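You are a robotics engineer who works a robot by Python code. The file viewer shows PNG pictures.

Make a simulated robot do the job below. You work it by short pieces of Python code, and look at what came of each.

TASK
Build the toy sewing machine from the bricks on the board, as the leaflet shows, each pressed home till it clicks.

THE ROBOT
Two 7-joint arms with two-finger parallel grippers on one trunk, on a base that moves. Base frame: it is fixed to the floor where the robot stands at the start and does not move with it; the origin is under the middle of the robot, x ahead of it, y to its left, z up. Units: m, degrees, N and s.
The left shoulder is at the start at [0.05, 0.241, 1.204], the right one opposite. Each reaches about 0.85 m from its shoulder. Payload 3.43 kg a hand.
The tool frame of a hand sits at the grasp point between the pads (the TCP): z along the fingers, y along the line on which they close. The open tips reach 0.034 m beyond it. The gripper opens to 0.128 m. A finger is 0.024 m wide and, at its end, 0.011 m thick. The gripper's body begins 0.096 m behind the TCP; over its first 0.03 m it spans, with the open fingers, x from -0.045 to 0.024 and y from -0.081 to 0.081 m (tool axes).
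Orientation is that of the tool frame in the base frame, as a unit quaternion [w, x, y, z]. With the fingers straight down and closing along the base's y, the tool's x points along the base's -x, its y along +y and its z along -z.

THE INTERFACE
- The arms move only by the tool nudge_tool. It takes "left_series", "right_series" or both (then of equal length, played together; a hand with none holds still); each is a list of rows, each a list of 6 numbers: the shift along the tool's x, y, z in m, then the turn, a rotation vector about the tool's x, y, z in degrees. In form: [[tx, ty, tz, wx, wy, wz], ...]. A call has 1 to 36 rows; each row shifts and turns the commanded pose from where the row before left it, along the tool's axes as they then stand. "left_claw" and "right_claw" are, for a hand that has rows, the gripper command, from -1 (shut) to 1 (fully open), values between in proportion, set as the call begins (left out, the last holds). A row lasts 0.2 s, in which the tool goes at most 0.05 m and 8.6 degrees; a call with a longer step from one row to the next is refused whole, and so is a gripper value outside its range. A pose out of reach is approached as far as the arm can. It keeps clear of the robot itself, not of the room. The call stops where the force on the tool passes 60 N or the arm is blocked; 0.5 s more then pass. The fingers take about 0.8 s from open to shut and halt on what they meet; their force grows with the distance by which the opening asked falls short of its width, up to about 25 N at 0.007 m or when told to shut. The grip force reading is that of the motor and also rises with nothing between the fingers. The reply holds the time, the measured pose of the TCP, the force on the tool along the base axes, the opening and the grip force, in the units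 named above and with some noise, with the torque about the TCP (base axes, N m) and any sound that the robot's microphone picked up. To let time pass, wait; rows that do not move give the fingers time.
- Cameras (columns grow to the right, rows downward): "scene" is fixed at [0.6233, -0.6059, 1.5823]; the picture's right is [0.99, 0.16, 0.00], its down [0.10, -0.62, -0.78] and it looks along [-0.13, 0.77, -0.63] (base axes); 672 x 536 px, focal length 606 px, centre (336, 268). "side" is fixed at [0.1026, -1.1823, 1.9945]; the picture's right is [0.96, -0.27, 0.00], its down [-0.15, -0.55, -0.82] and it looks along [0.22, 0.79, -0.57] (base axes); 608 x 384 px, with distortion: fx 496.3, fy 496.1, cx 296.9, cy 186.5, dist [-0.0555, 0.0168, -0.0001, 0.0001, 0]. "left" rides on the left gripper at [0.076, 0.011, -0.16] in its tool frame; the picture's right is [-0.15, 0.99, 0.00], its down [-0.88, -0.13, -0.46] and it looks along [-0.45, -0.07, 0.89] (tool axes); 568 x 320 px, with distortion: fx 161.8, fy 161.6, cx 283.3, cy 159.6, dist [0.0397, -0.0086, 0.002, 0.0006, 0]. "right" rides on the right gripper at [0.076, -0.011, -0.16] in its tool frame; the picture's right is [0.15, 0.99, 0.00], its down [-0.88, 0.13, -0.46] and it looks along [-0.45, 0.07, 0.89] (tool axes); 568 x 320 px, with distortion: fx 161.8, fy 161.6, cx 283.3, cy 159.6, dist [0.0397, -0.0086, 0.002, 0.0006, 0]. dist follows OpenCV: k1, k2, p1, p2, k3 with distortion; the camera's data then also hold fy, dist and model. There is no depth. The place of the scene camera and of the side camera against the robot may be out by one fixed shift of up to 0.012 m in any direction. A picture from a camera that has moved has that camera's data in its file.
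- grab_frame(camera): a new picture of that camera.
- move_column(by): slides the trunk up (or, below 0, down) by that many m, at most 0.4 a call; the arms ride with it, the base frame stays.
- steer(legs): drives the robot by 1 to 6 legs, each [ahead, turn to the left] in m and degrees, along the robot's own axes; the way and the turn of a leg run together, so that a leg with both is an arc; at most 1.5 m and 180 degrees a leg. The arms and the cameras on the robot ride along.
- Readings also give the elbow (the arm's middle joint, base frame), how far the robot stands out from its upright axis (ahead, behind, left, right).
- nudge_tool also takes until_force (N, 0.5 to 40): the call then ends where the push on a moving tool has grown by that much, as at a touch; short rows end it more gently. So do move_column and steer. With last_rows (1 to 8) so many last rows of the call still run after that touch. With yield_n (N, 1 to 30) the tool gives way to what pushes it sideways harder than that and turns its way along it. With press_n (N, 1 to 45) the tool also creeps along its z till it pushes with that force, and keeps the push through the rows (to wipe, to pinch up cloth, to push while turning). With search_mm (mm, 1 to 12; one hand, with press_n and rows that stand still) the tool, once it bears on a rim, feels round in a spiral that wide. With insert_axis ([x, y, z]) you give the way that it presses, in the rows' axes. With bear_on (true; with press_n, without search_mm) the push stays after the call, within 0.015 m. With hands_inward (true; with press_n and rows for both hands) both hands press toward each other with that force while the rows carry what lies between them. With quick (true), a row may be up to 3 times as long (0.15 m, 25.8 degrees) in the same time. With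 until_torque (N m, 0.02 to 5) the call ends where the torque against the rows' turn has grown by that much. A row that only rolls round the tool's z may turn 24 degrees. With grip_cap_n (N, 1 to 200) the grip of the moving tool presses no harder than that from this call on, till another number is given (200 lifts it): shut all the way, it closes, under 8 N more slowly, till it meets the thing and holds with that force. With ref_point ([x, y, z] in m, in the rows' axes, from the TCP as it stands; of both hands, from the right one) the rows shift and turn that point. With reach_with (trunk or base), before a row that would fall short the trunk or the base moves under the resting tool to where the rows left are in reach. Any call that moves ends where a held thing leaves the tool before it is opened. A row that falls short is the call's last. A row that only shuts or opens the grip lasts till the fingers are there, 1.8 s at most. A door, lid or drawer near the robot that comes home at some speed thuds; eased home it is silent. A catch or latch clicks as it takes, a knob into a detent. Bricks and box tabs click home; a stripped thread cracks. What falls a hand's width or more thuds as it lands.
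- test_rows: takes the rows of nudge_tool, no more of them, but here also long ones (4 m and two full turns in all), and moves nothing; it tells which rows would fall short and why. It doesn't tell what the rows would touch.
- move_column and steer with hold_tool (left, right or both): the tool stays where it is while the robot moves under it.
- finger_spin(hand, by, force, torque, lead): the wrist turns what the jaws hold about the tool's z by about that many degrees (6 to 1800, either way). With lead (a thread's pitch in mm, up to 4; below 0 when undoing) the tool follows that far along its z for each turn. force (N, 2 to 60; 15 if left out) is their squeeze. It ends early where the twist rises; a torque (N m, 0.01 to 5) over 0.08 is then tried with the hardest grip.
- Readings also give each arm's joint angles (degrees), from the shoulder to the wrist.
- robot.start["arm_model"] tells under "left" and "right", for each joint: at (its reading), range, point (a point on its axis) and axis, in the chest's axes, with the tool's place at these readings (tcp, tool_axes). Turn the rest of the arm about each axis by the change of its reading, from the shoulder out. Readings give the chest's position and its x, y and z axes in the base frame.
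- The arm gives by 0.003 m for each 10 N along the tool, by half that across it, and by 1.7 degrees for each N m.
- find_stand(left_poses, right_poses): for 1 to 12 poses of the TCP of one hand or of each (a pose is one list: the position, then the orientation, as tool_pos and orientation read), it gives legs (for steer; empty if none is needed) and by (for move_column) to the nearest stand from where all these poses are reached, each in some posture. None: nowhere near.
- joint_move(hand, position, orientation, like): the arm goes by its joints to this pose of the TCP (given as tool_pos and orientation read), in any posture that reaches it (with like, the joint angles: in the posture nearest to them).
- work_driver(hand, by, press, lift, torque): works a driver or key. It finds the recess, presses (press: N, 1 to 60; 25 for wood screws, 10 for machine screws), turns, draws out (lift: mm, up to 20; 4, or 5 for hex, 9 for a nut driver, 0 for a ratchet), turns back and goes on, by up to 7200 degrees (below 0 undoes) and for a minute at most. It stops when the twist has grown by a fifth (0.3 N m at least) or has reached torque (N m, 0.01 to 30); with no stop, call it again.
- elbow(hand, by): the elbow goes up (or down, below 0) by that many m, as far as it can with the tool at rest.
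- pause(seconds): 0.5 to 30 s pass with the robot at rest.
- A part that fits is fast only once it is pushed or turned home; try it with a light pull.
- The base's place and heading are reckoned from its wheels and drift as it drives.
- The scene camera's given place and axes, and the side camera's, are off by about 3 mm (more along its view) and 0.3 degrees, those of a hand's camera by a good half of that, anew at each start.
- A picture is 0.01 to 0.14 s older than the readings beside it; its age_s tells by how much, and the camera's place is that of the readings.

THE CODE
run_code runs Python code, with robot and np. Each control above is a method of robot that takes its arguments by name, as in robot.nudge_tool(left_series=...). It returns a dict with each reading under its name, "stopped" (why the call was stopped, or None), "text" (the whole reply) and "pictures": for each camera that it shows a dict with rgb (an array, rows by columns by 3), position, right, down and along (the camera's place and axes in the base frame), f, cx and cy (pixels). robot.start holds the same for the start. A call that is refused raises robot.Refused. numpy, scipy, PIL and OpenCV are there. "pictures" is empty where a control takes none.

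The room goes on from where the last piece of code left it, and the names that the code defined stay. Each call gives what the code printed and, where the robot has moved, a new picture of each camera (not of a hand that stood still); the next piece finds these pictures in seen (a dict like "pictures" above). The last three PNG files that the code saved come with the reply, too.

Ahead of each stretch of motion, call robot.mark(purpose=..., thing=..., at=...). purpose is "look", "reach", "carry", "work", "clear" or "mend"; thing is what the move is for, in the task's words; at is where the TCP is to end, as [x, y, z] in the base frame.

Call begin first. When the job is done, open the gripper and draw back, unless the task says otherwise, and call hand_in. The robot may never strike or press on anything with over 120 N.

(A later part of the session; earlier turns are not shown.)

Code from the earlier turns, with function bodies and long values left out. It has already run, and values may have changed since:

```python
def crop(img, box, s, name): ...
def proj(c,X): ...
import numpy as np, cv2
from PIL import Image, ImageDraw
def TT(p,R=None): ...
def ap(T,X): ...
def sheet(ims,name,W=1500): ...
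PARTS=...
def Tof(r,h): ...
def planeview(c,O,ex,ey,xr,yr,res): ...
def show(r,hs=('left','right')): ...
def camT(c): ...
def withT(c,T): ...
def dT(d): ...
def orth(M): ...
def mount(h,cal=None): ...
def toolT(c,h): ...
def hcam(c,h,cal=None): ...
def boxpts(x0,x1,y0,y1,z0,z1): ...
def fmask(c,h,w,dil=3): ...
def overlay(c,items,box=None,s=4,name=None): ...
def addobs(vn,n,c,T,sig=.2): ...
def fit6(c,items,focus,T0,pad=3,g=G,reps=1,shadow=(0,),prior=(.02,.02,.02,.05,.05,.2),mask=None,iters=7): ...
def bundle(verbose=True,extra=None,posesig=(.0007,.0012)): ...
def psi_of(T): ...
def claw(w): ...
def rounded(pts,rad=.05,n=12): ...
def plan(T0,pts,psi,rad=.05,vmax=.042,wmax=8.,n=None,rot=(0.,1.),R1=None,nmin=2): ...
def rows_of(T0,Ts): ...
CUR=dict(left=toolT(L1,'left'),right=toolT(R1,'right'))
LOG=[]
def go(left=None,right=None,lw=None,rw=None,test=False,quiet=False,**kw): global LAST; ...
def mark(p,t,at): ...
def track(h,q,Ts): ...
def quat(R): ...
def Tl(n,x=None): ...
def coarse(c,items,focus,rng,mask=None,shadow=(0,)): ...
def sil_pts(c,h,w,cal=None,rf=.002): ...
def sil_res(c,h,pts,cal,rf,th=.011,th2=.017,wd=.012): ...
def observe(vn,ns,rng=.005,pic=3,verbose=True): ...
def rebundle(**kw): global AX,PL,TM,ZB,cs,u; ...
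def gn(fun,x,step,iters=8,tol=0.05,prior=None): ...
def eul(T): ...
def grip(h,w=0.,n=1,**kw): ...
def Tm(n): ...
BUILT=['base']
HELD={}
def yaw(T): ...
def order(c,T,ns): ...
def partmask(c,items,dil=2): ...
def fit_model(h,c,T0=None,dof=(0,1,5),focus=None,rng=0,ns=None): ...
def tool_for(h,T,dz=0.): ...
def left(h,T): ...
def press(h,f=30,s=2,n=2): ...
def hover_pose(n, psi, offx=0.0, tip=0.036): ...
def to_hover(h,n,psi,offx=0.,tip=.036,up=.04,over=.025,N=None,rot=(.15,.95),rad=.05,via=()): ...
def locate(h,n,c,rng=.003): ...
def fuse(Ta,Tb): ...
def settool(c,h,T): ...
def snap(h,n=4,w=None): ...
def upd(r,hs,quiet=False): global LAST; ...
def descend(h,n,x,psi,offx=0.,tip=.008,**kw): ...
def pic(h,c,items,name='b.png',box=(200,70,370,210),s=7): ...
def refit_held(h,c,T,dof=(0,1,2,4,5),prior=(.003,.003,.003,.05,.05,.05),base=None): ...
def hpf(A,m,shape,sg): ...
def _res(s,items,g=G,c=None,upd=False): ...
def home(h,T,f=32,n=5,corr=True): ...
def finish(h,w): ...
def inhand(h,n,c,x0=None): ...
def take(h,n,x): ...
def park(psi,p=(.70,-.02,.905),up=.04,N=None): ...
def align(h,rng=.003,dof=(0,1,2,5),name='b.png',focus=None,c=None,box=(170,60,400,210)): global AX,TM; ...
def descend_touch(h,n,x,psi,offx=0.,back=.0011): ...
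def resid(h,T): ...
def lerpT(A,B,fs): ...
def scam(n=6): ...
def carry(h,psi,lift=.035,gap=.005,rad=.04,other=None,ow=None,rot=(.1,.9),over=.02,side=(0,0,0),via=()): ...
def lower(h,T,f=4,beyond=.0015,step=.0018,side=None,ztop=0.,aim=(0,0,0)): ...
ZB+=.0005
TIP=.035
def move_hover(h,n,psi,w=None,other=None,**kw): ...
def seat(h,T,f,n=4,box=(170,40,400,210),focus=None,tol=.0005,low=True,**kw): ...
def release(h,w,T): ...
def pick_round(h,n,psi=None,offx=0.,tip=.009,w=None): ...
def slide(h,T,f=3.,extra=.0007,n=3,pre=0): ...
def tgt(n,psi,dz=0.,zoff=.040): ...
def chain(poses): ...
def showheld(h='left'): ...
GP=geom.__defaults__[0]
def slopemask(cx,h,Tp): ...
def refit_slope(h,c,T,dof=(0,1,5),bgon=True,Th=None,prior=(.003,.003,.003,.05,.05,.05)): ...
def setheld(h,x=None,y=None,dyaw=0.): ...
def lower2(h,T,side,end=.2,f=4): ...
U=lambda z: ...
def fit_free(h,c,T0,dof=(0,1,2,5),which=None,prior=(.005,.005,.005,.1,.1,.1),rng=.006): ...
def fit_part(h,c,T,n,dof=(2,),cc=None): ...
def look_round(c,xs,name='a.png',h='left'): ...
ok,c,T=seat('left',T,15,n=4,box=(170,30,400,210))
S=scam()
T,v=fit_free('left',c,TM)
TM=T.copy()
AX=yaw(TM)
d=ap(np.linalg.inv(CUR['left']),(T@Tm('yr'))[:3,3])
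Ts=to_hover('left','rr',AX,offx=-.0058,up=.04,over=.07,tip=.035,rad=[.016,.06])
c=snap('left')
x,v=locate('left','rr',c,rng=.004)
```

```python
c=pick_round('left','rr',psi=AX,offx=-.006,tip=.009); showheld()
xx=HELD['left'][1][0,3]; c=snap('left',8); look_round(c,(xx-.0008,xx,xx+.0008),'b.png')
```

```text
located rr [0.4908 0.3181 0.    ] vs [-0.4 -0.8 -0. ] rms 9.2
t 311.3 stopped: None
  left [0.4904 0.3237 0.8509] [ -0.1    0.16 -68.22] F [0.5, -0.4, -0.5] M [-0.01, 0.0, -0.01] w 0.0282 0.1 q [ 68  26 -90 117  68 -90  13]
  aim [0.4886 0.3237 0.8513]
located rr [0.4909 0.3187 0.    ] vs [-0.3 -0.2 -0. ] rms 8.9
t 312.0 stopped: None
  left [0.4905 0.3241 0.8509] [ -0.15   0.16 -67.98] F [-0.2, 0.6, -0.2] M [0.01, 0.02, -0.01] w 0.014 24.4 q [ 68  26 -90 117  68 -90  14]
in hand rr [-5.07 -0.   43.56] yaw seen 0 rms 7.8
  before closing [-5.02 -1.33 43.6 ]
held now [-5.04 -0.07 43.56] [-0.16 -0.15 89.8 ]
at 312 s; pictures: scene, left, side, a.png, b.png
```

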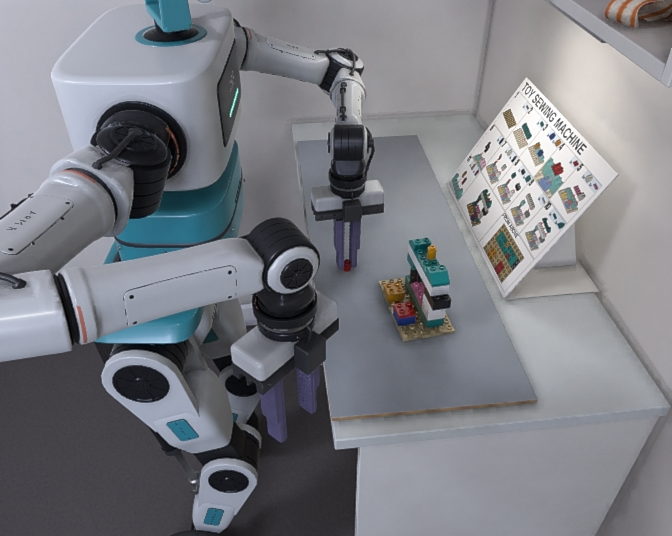

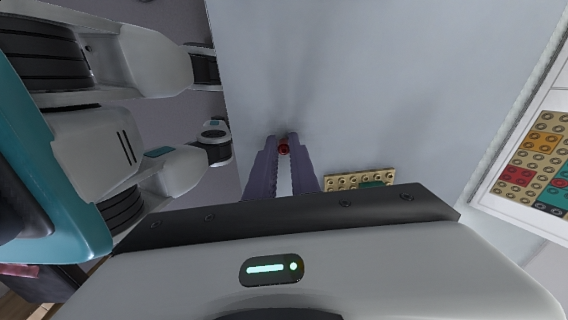

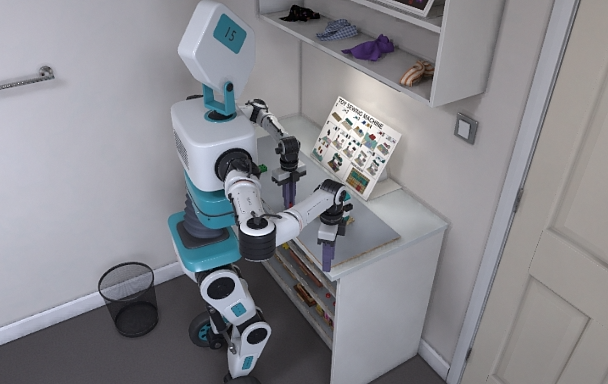

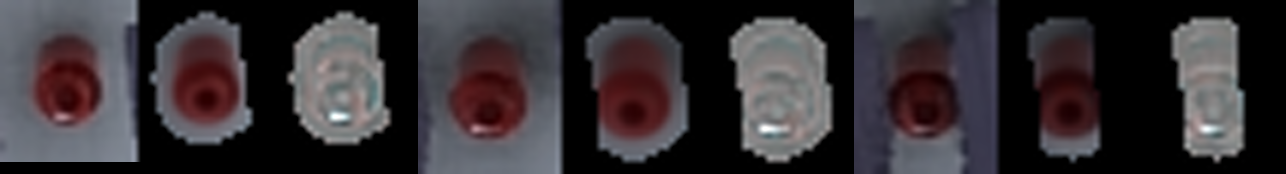

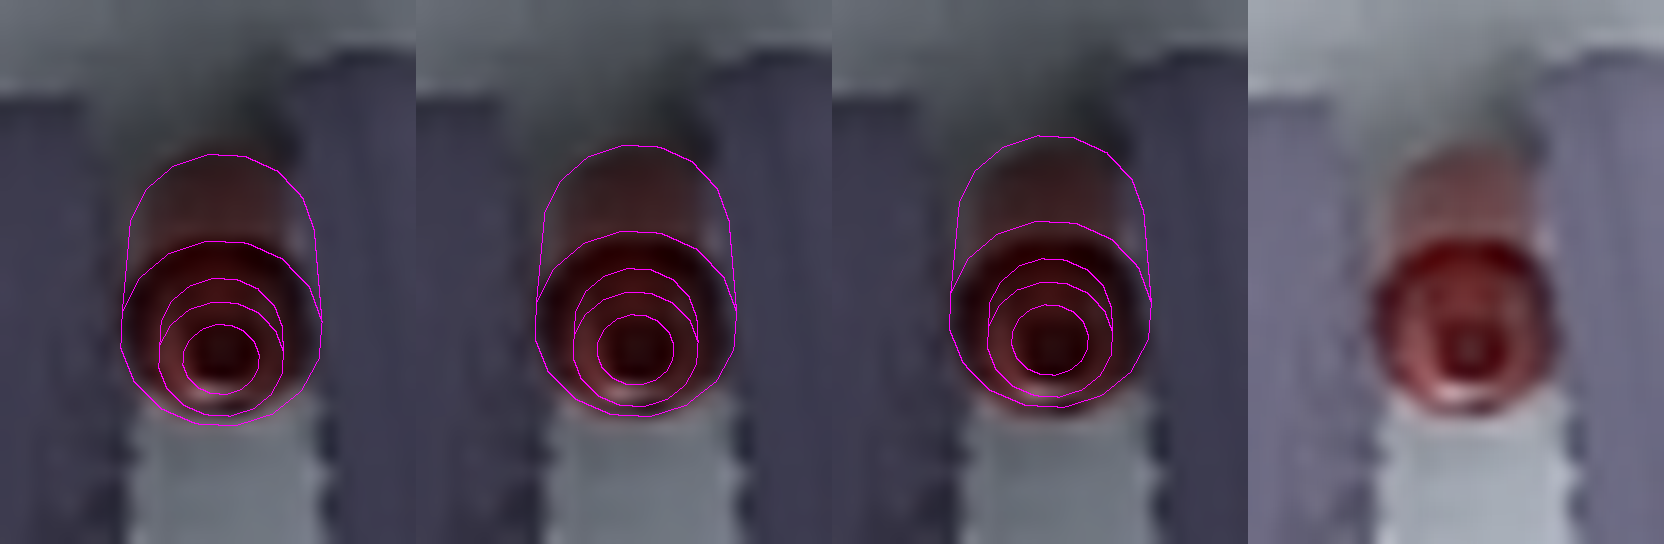

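```python
r=carry('left',AX,lift=.125,gap=.0105,over=.02,rad=[.06,.016],side=(-.002,0,0))
c,T,v=align('left',rng=.005,box=(170,30,400,210))
Th4,v4=refit_held('left',c,T,dof=(0,1)); showheld()
xx=HELD['left'][1][0,3]; look_round(c,(xx-.0008,xx,xx+.0008))
```

```text
12 rows: every row is in reach
t 314.7 stopped: None
  left [0.6467 0.2177 0.9767] [ -0.12   0.19 -67.94] F [1.1, -0.2, 0.0] M [0.02, 0.0, -0.03] w 0.014 24.9 q [ 84  -3 -80  71  80 -98  -5]
  aim [0.6472 0.2166 0.9748] -68.12
model vs last [-0.52  0.68 -0.46] yaw -0.12 sd [0.02 0.03 0.11 0.58] rms 10.0
 left to go (tool axes, mm) [-2.79  0.72 17.5 ] turn [ 0.03 -0.03  0.3 ]
held [-5.51 -0.04 43.56] rot [-0.16 -0.15 89.8 ] sd [0.13 0.1 ] 9.5
held now [-5.04 -0.07 43.56] [-0.16 -0.15 89.8 ]
at 315 s; pictures: scene, left, side, b.png, a.png
```

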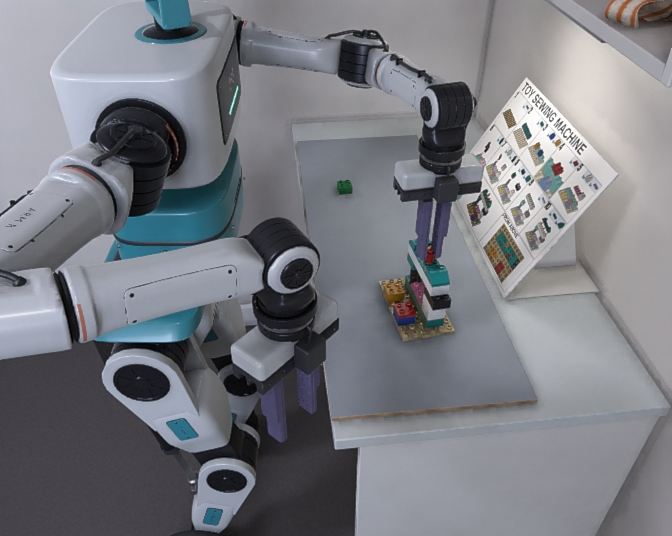

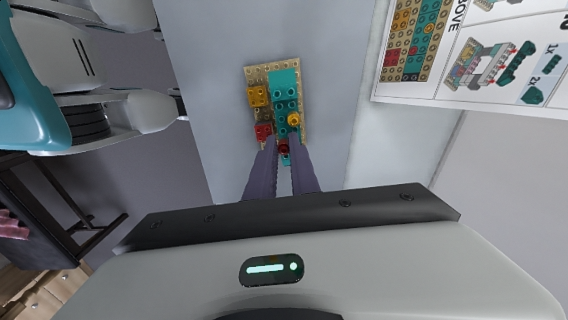

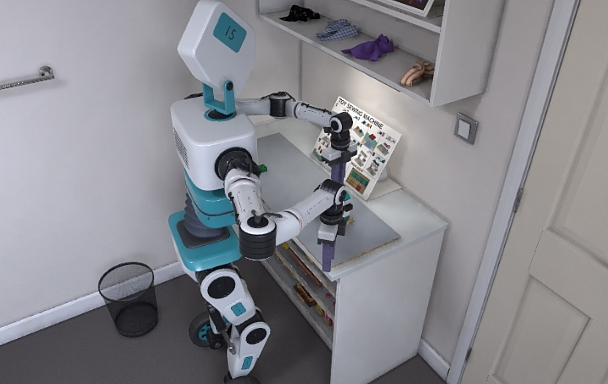

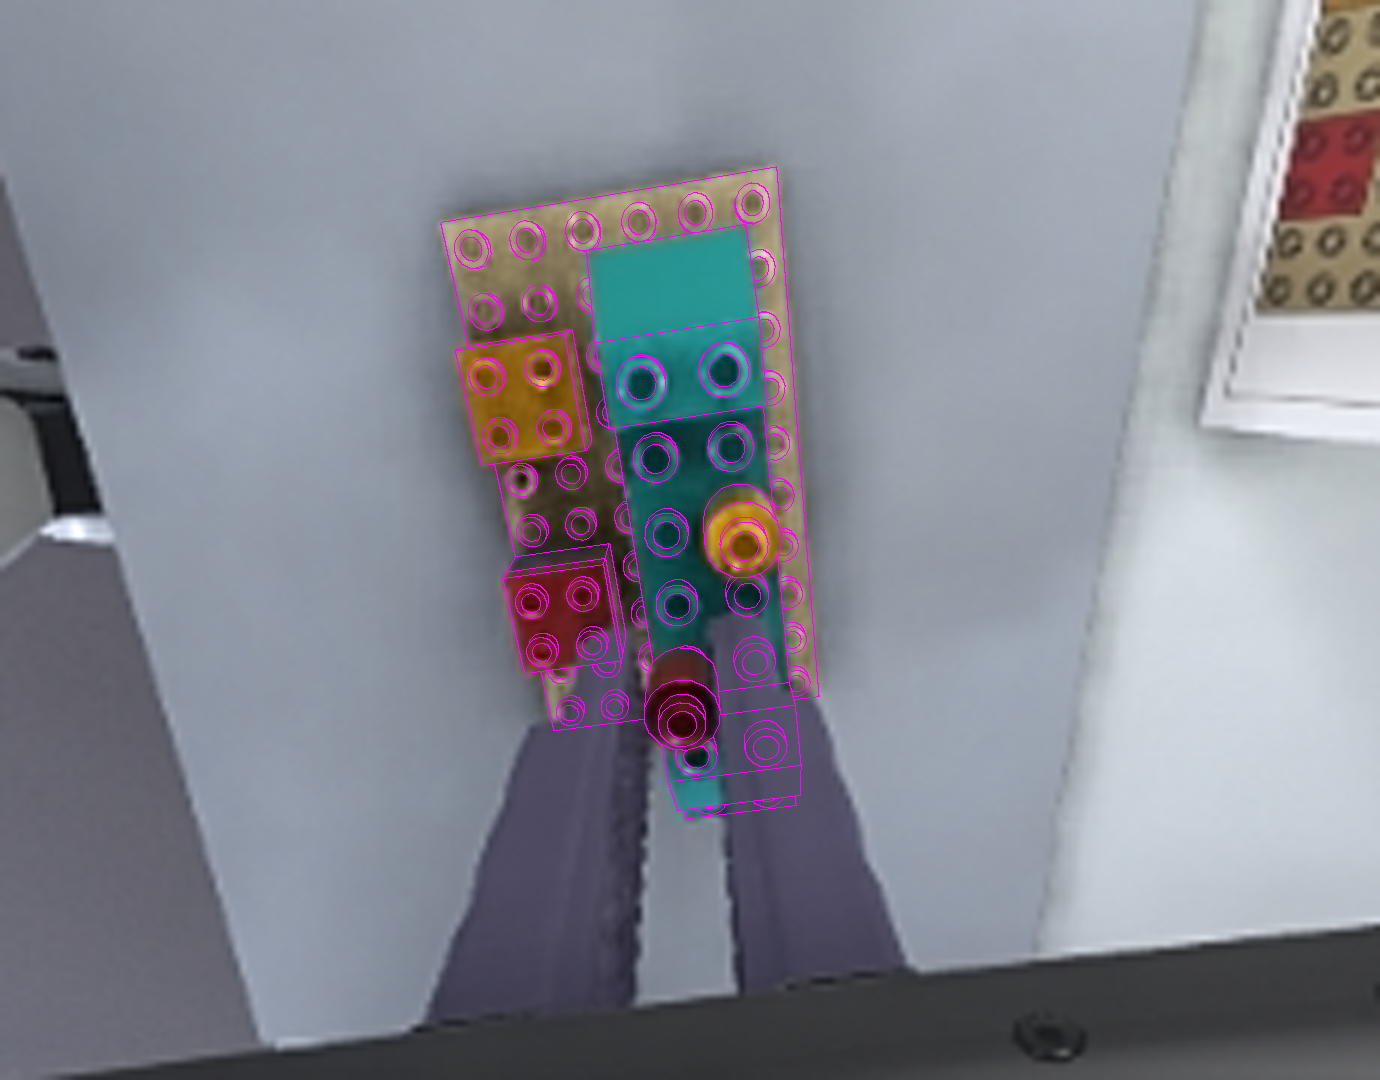

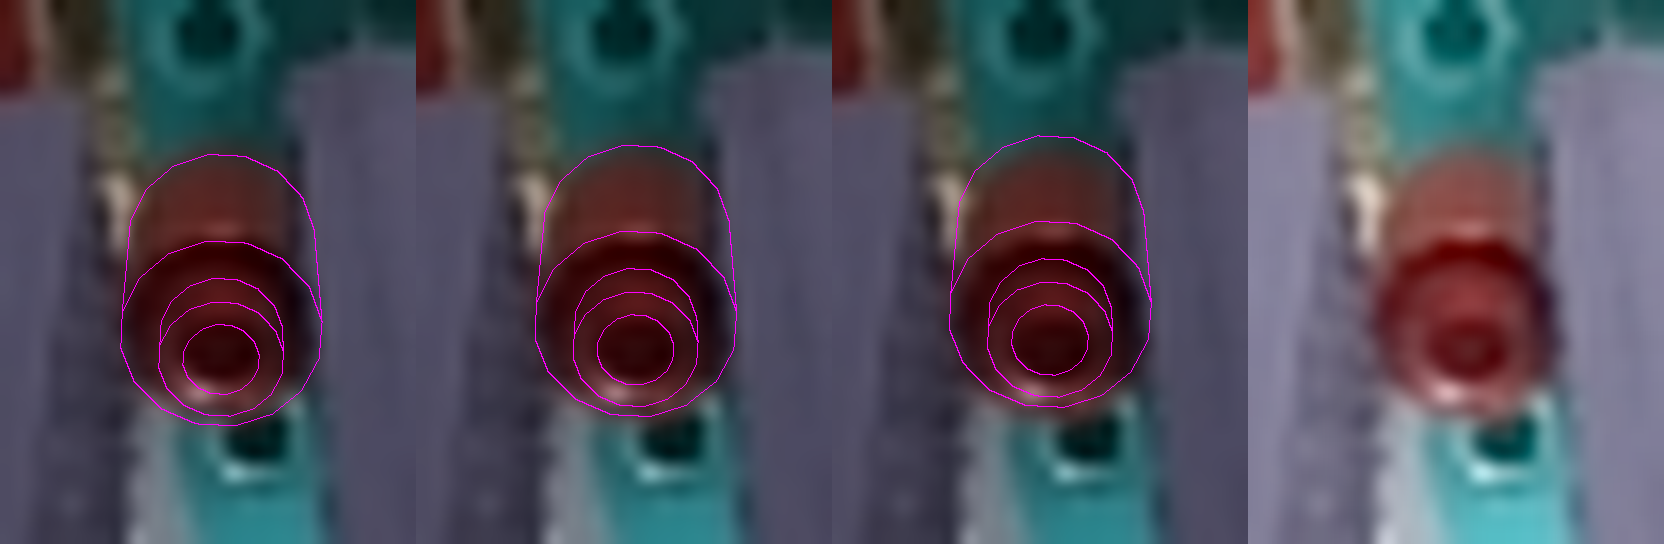

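```python
setheld('left',x=-.0053,y=-.00004)
ok,c,T=seat('left',T,15,n=4,box=(170,30,400,210),side=(-.0009,0,0),ztop=.0138); print(ok)
S=scam(); crop(S['rgb'],(370,210,470,350),7,'a.png')
```

```text
held now [-5.3  -0.04 43.56] [-0.16 -0.15 89.8 ]
t 316.6 stopped: stopped in row 7 (left hand): the force on the tool changed by as much as was asked; the c
  left [0.6476 0.2125 0.9624] [ -0.17   0.1  -68.38] F [0.5, 0.5, -1.8] M [0.05, 0.03, 0.0] w 0.014 25.2 q [ 82  -4 -81  70  79 -96  -6]
model vs last [ 2.81 -1.82  0.3 ] yaw 0.1 sd [0.02 0.02 0.09 0.5 ] rms 9.4
 left to go (tool axes, mm) [-0.13 -0.09  2.37] turn [-0.02  0.05 -0.24]
t 317.5 stopped: None
  left [0.6477 0.2133 0.9604] [ -0.02   0.04 -68.44] F [-1.6, 2.2, 15.6] M [0.07, 0.11, 0.0] w 0.014 24.9 q [ 82  -4 -81  69  79 -96  -6]
 >> ['heard: click']
model vs last [-1.03  0.42  0.67] yaw -0.22 sd [0.02 0.02 0.09 0.49] rms 9.8
 left to go (tool axes, mm) [ 0.21 -0.13  0.01] turn [ 0.13  0.12 -0.08]
True
at 318 s; pictures: scene, left, side, b.png, a.png
```

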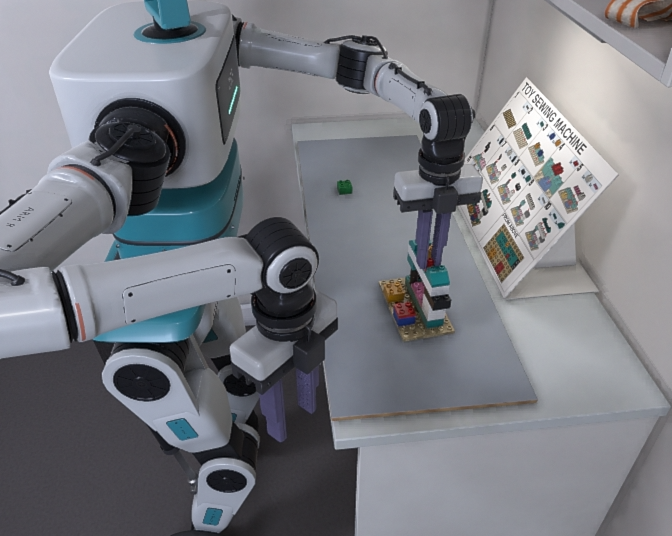

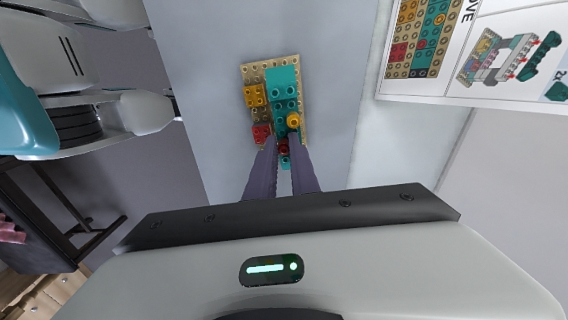

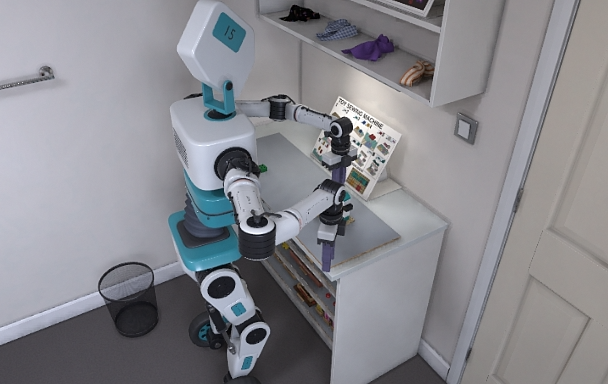

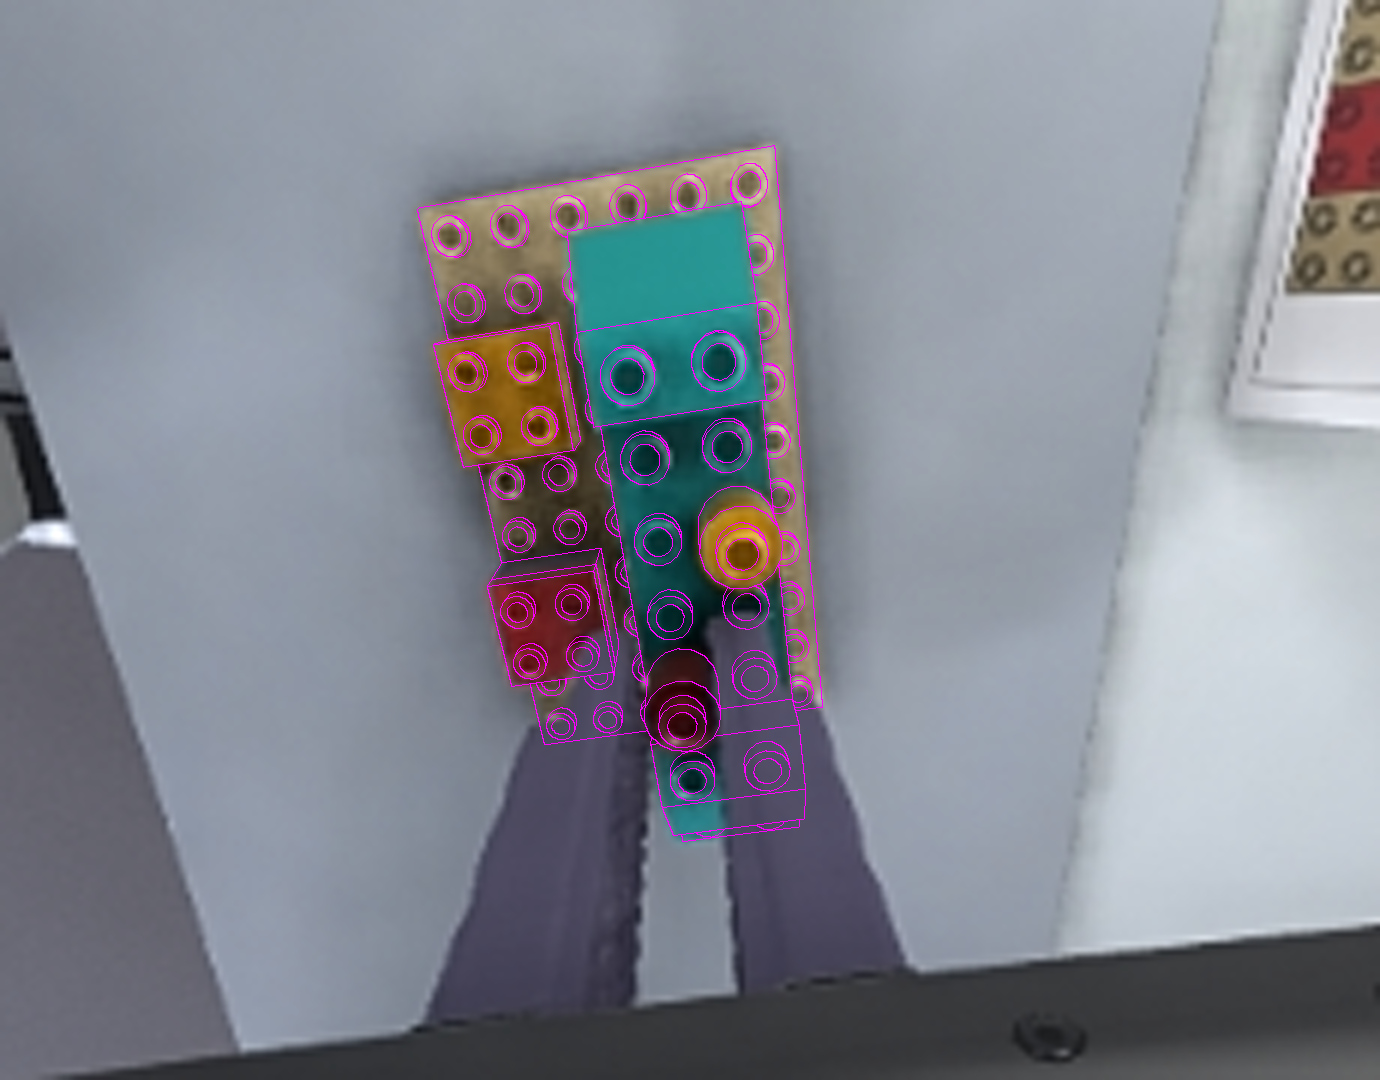

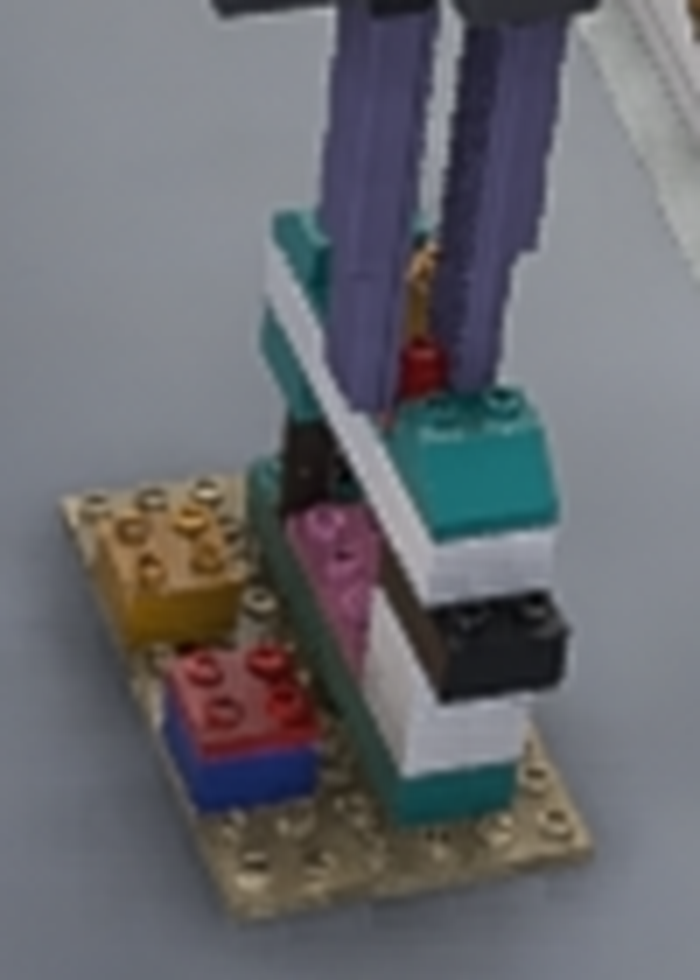

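```python
p0=CUR['left'][:3,3]; pe=ap(TM,[.035,-.145,0]); pe[2]=1.02
Ts=plan(CUR['left'],[p0+CUR['left'][:3,0]*.003+[0,0,.052],pe],psi_of(CUR['left']),rad=[.022],vmax=.036)
t=go(test=True,left=Ts); assert 'every row' in t
finish('left',.028)
c=snap('left'); T,v=fit_free('left',c,TM); TM=T.copy(); TM[2,3]=ZB; AX=yaw(TM)
d=ap(np.linalg.inv(CUR['left']),(T@Tm('rr'))[:3,3]); print('rr in the open fingers',(d*1000).round(1)); assert abs(d[1])<.0055 and -.009<d[0]<-.003
p0=CUR['left'][:3,3]
Ts=plan(CUR['left'],[p0+CUR['left'][:3,0]*.003+[0,0,.052],pe],psi_of(CUR['left']),rad=[.022],vmax=.036)
for T_ in Ts: print((ap(np.linalg.inv(TM),T_[:3,3]-[0,0,TIP])*1000).round(0),end=' ')
mark('clear','toy sewing machine',pe); go(left=Ts,lw=.09)
S=scam(10); crop(S['rgb'],(365,225,475,350),8,'a.png')
c=snap('left',10); crop(c['rgb'],(300,40,450,200),7,'b.png')
```

```text
9 rows: every row is in reach
t 318.2 stopped: None
  left [0.6478 0.2134 0.9605] [ -0.06   0.05 -68.44] F [-0.4, 0.1, 0.6] M [0.0, -0.04, 0.0] w 0.014 25.3 q [ 82  -4 -81  70  79 -96  -6]
t 318.9 stopped: None
  left [0.6478 0.2134 0.9605] [ -0.12   0.01 -68.44] F [-0.3, 0.5, 0.1] M [0.0, -0.02, -0.01] w 0.0284 0.1 q [ 82  -4 -81  70  79 -96  -6]
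model [0.6332 0.2279 0.8078] [  0.     0.   -68.29] rms 9.8
rr in the open fingers [-5.1 -0.1 43.8]
[ 19.   8. 124.] [ 18.   8. 140.] [ 17.   2. 166.] [ 21. -30. 172.] [ 25. -63. 174.] [ 29. -96. 175.] [  32. -123.  177.] [  34. -140.  177.] [  35. -145.  178.] t 321.2 stopped: None
  left [0.5109 0.1423 1.0203] [  0.     0.13 -68.41] F [0.4, -0.2, 0.5] M [-0.02, -0.01, 0.01] w 0.0902 0.0 q [ 90 -10 -82  91  90 -98  22]
at 321 s; pictures: scene, left, side, a.png, b.png
```

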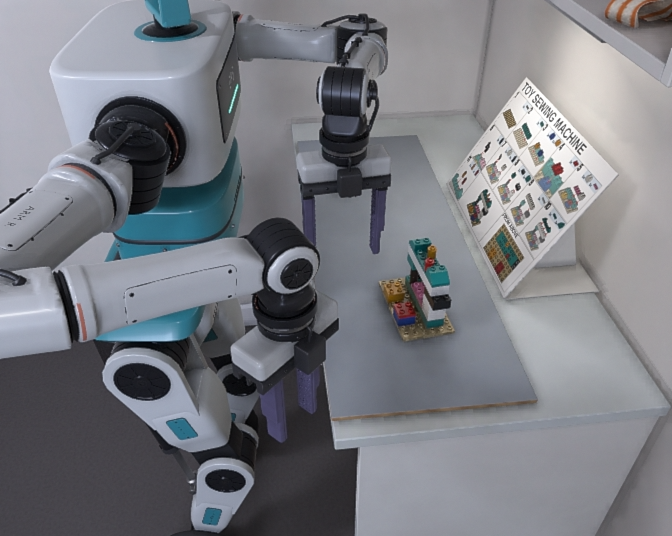

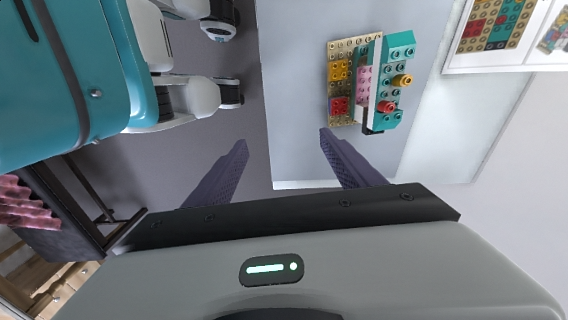

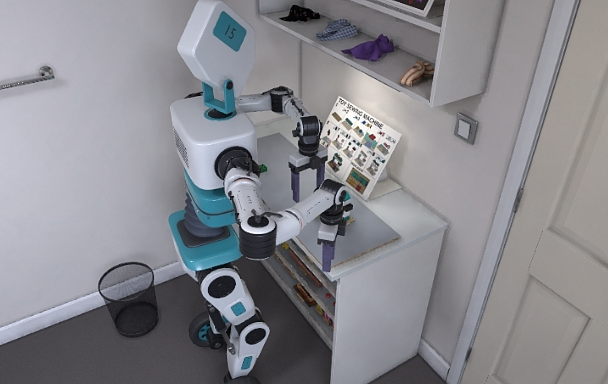

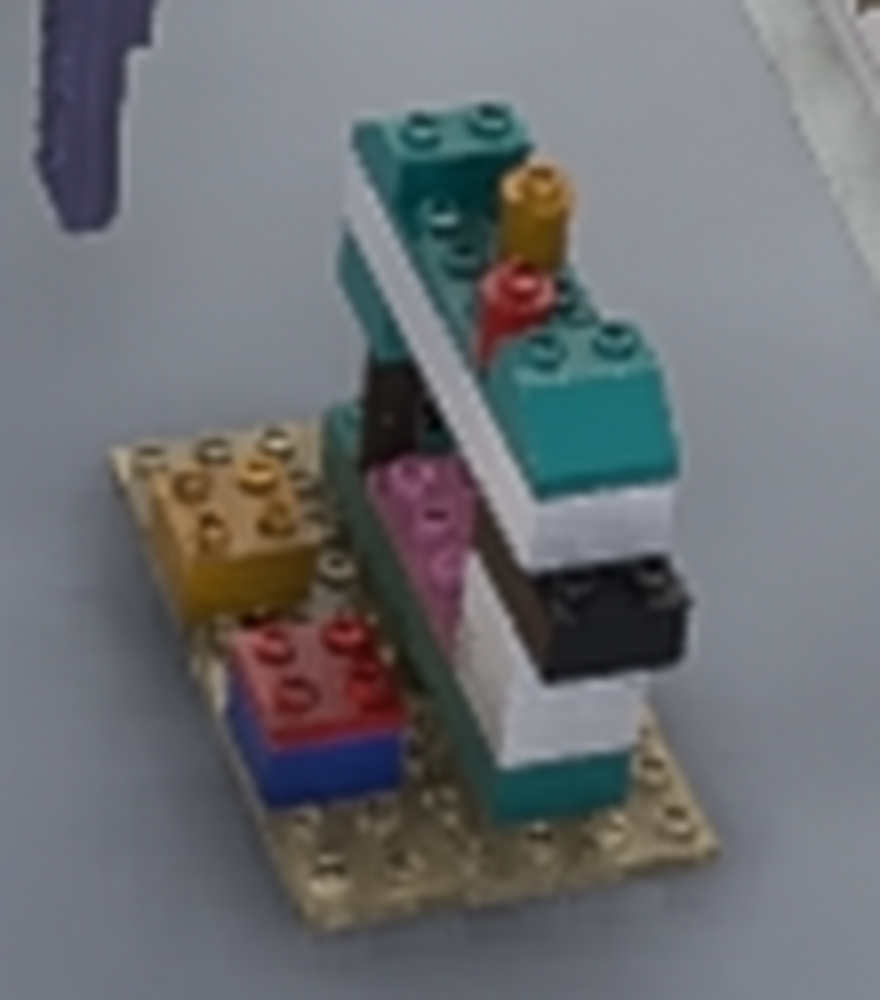

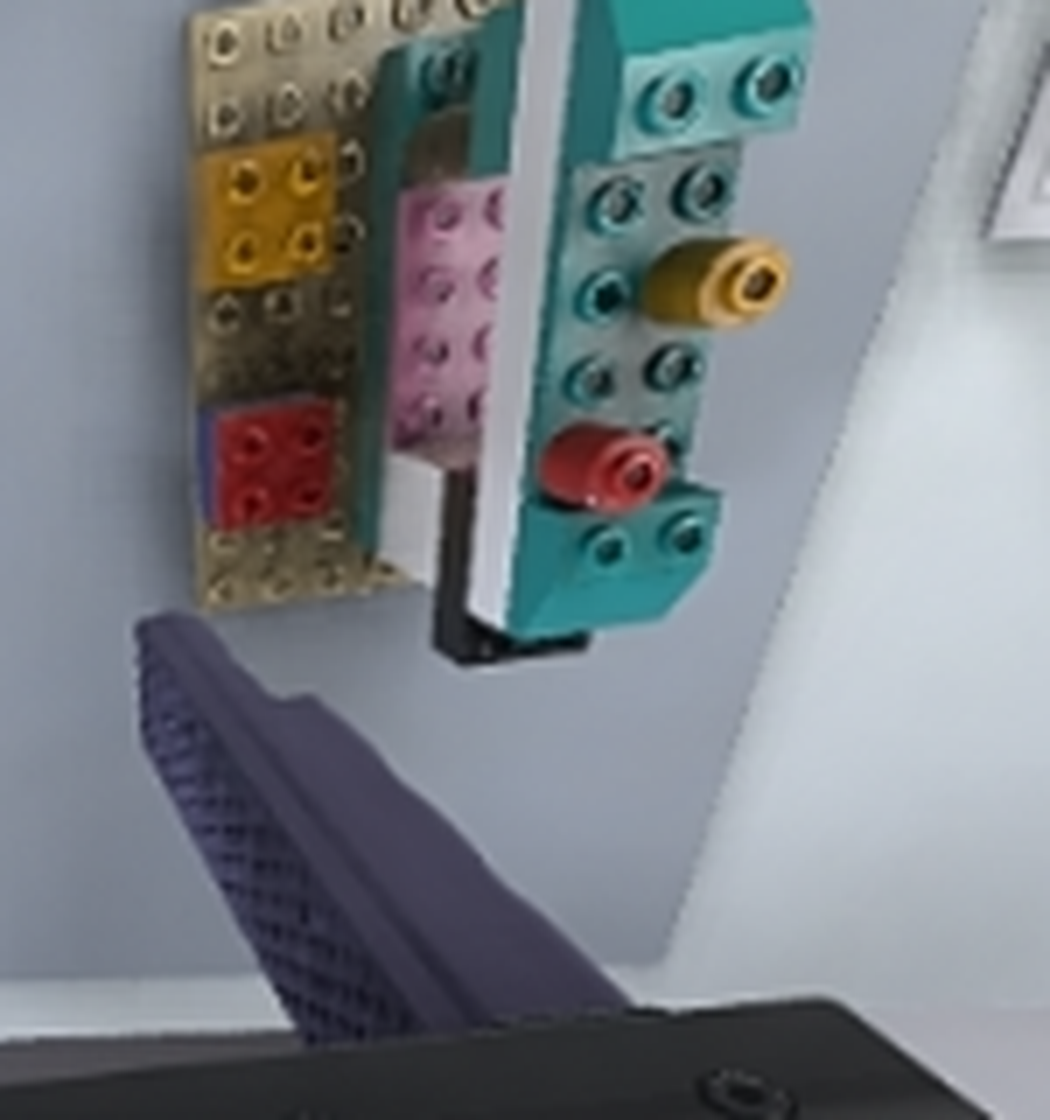

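```python
GP['lip']=.0064
c=snap('left',10); T,v=fit_free('left',c,TM,dof=(0,1,2,3,4,5))
for n in BUILT:
    try: fit_part('left',c,T,n)
    except Exception as e: print(n,'not seen')
cc=hcam(c,'left')
overlay(cc,[(PARTS[k],T@Tm(k)) for k in order(cc,T,BUILT)],(315,20,430,145),8,'b.png')
print('clicks',[(l['time_s']) for l in LOG if 'click' in l.get('text','')], len(BUILT)-1,'parts on the base')
print('other sounds',[(l['time_s'],[s for s in l['text'].split('\n') if 'heard' in s]) for l in LOG if 'heard' in l.get('text','') and 'click' not in l['text']])
S=scam(16); crop(S['rgb'],(440,70,625,305),6,'a.png')
Sc=S; ns=order(Sc,TM,BUILT)
d=coarse(Sc,[(PARTS[k],TM@Tm(k)) for k in ns],list(range(len(ns))),.006); Ts_=TT([d[0],d[1],0])@TM
overlay(Sc,[(PARTS[k],Ts_@Tm(k)) for k in ns],(365,225,475,350),8,'c.png')
```

```text
model [0.6327 0.2291 0.8073] [ -0.39   0.57 -67.98] rms 11.6
base off [0.   0.   0.37] sd [0.15] rms 12.6
tealA off [ 0.   0.  -0.3] sd [0.41] rms 10.7
tealB off [0.   0.   5.27] sd [1.03] rms 5.4
blue off [ 0.   0.  -0.2] sd [0.35] rms 5.0
yellow off [ 0.    0.   -0.94] sd [0.23] rms 9.8
redp off [ 0.   0.  -0.9] sd [0.23] rms 6.1
whiteA off [0.   0.   0.56] sd [0.24] rms 6.0
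pink off [0.   0.   1.34] sd [0.16] rms 9.9
k3 off [0.   0.   4.51] sd [0.71] rms 4.3
k2 off [ 0.    0.   -4.34] sd [0.54] rms 6.3
k4 off [ 0.    0.   -4.38] sd [0.87] rms 3.5
numpy/_core/fromnumeric.py:3860: RuntimeWarning: Mean of empty slice.
  return _methods._mean(a, axis=axis, dtype=dtype,
numpy/_core/_methods.py:144: RuntimeWarning: invalid value encountered in scalar divide
  ret = ret.dtype.type(ret / rcount)
code34:14: RuntimeWarning: Mean of empty slice.
  e=np.linalg.norm(r,axis=1); sc=max(3*np.median(e),10); s.w[ok]=1/np.sqrt(np.sqrt(1+(e/sc)**2)); s.M=s.I.copy(); s.M[ok]-=r; s.rms=np.sqrt((e**2).mean()/3)
code21:5: RuntimeWarning: invalid value encountered in scalar divide
  r=fun(x,True); J=np.stack([(fun(x+e,False)-fun(x-e,False))/2 for e in np.diag(step)],1); s2=(r@r)/len(r)*4
<string>:76: RuntimeWarning: invalid value encountered in cast
k1 not seen
whiteB off [0.   0.   1.77] sd [1.01] rms 7.9
black off [0.   0.   0.47] sd [0.1] rms 9.6
teal2 off [ 0.    0.   -0.87] sd [0.15] rms 8.1
long off [ 0.    0.   -0.69] sd [0.07] rms 9.3
tealp off [0.   0.   0.17] sd [0.06] rms 12.4
slB off [ 0.    0.   -0.01] sd [0.07] rms 9.3
slA off [ 0.    0.   -0.17] sd [0.04] rms 9.1
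yr off [ 0.    0.   -0.47] sd [0.07] rms 10.3
rr off [ 0.    0.   -0.14] sd [0.12] rms 11.0
clicks [36.1, 51.8, 62.8, 74.4, 89.2, 104.5, 133.0, 145.8, 160.1, 175.1, 187.6, 200.9, 216.6, 229.2, 243.0, 260.1, 276.6, 292.7, 306.2, 317.5] 20 parts on the base
other sounds []
at 321 s; pictures: b.png, a.png, c.png
```

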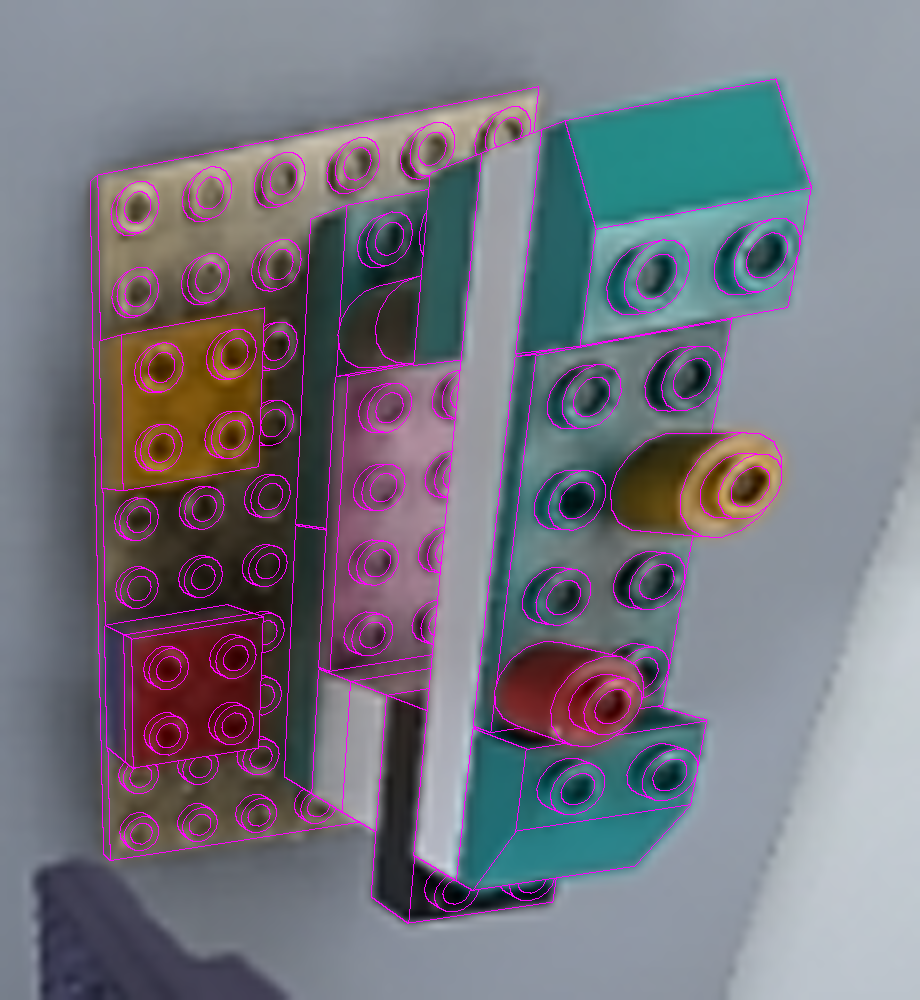

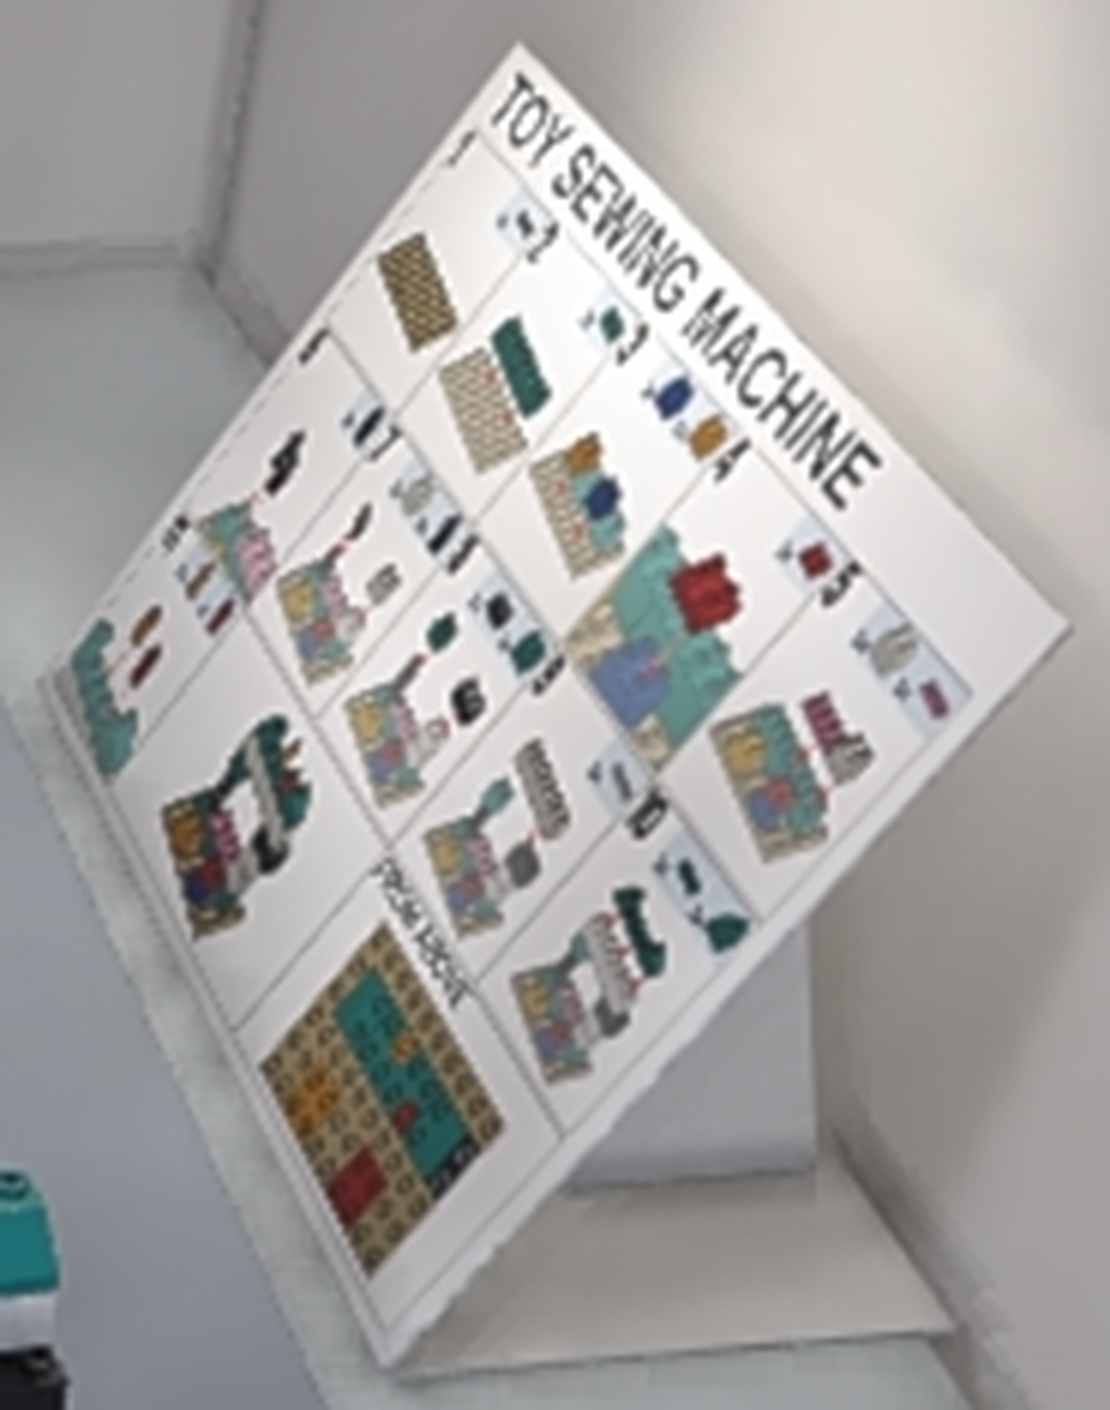

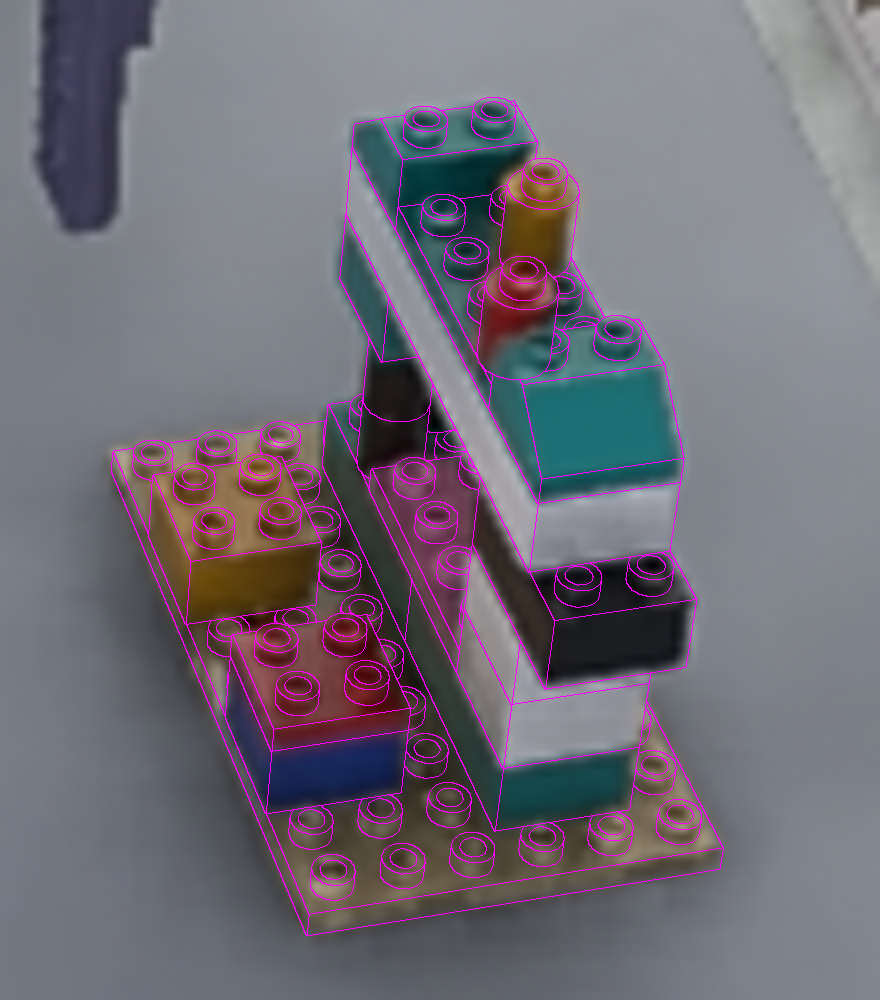

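Request:
hand_in()

```text
Handed in.
```

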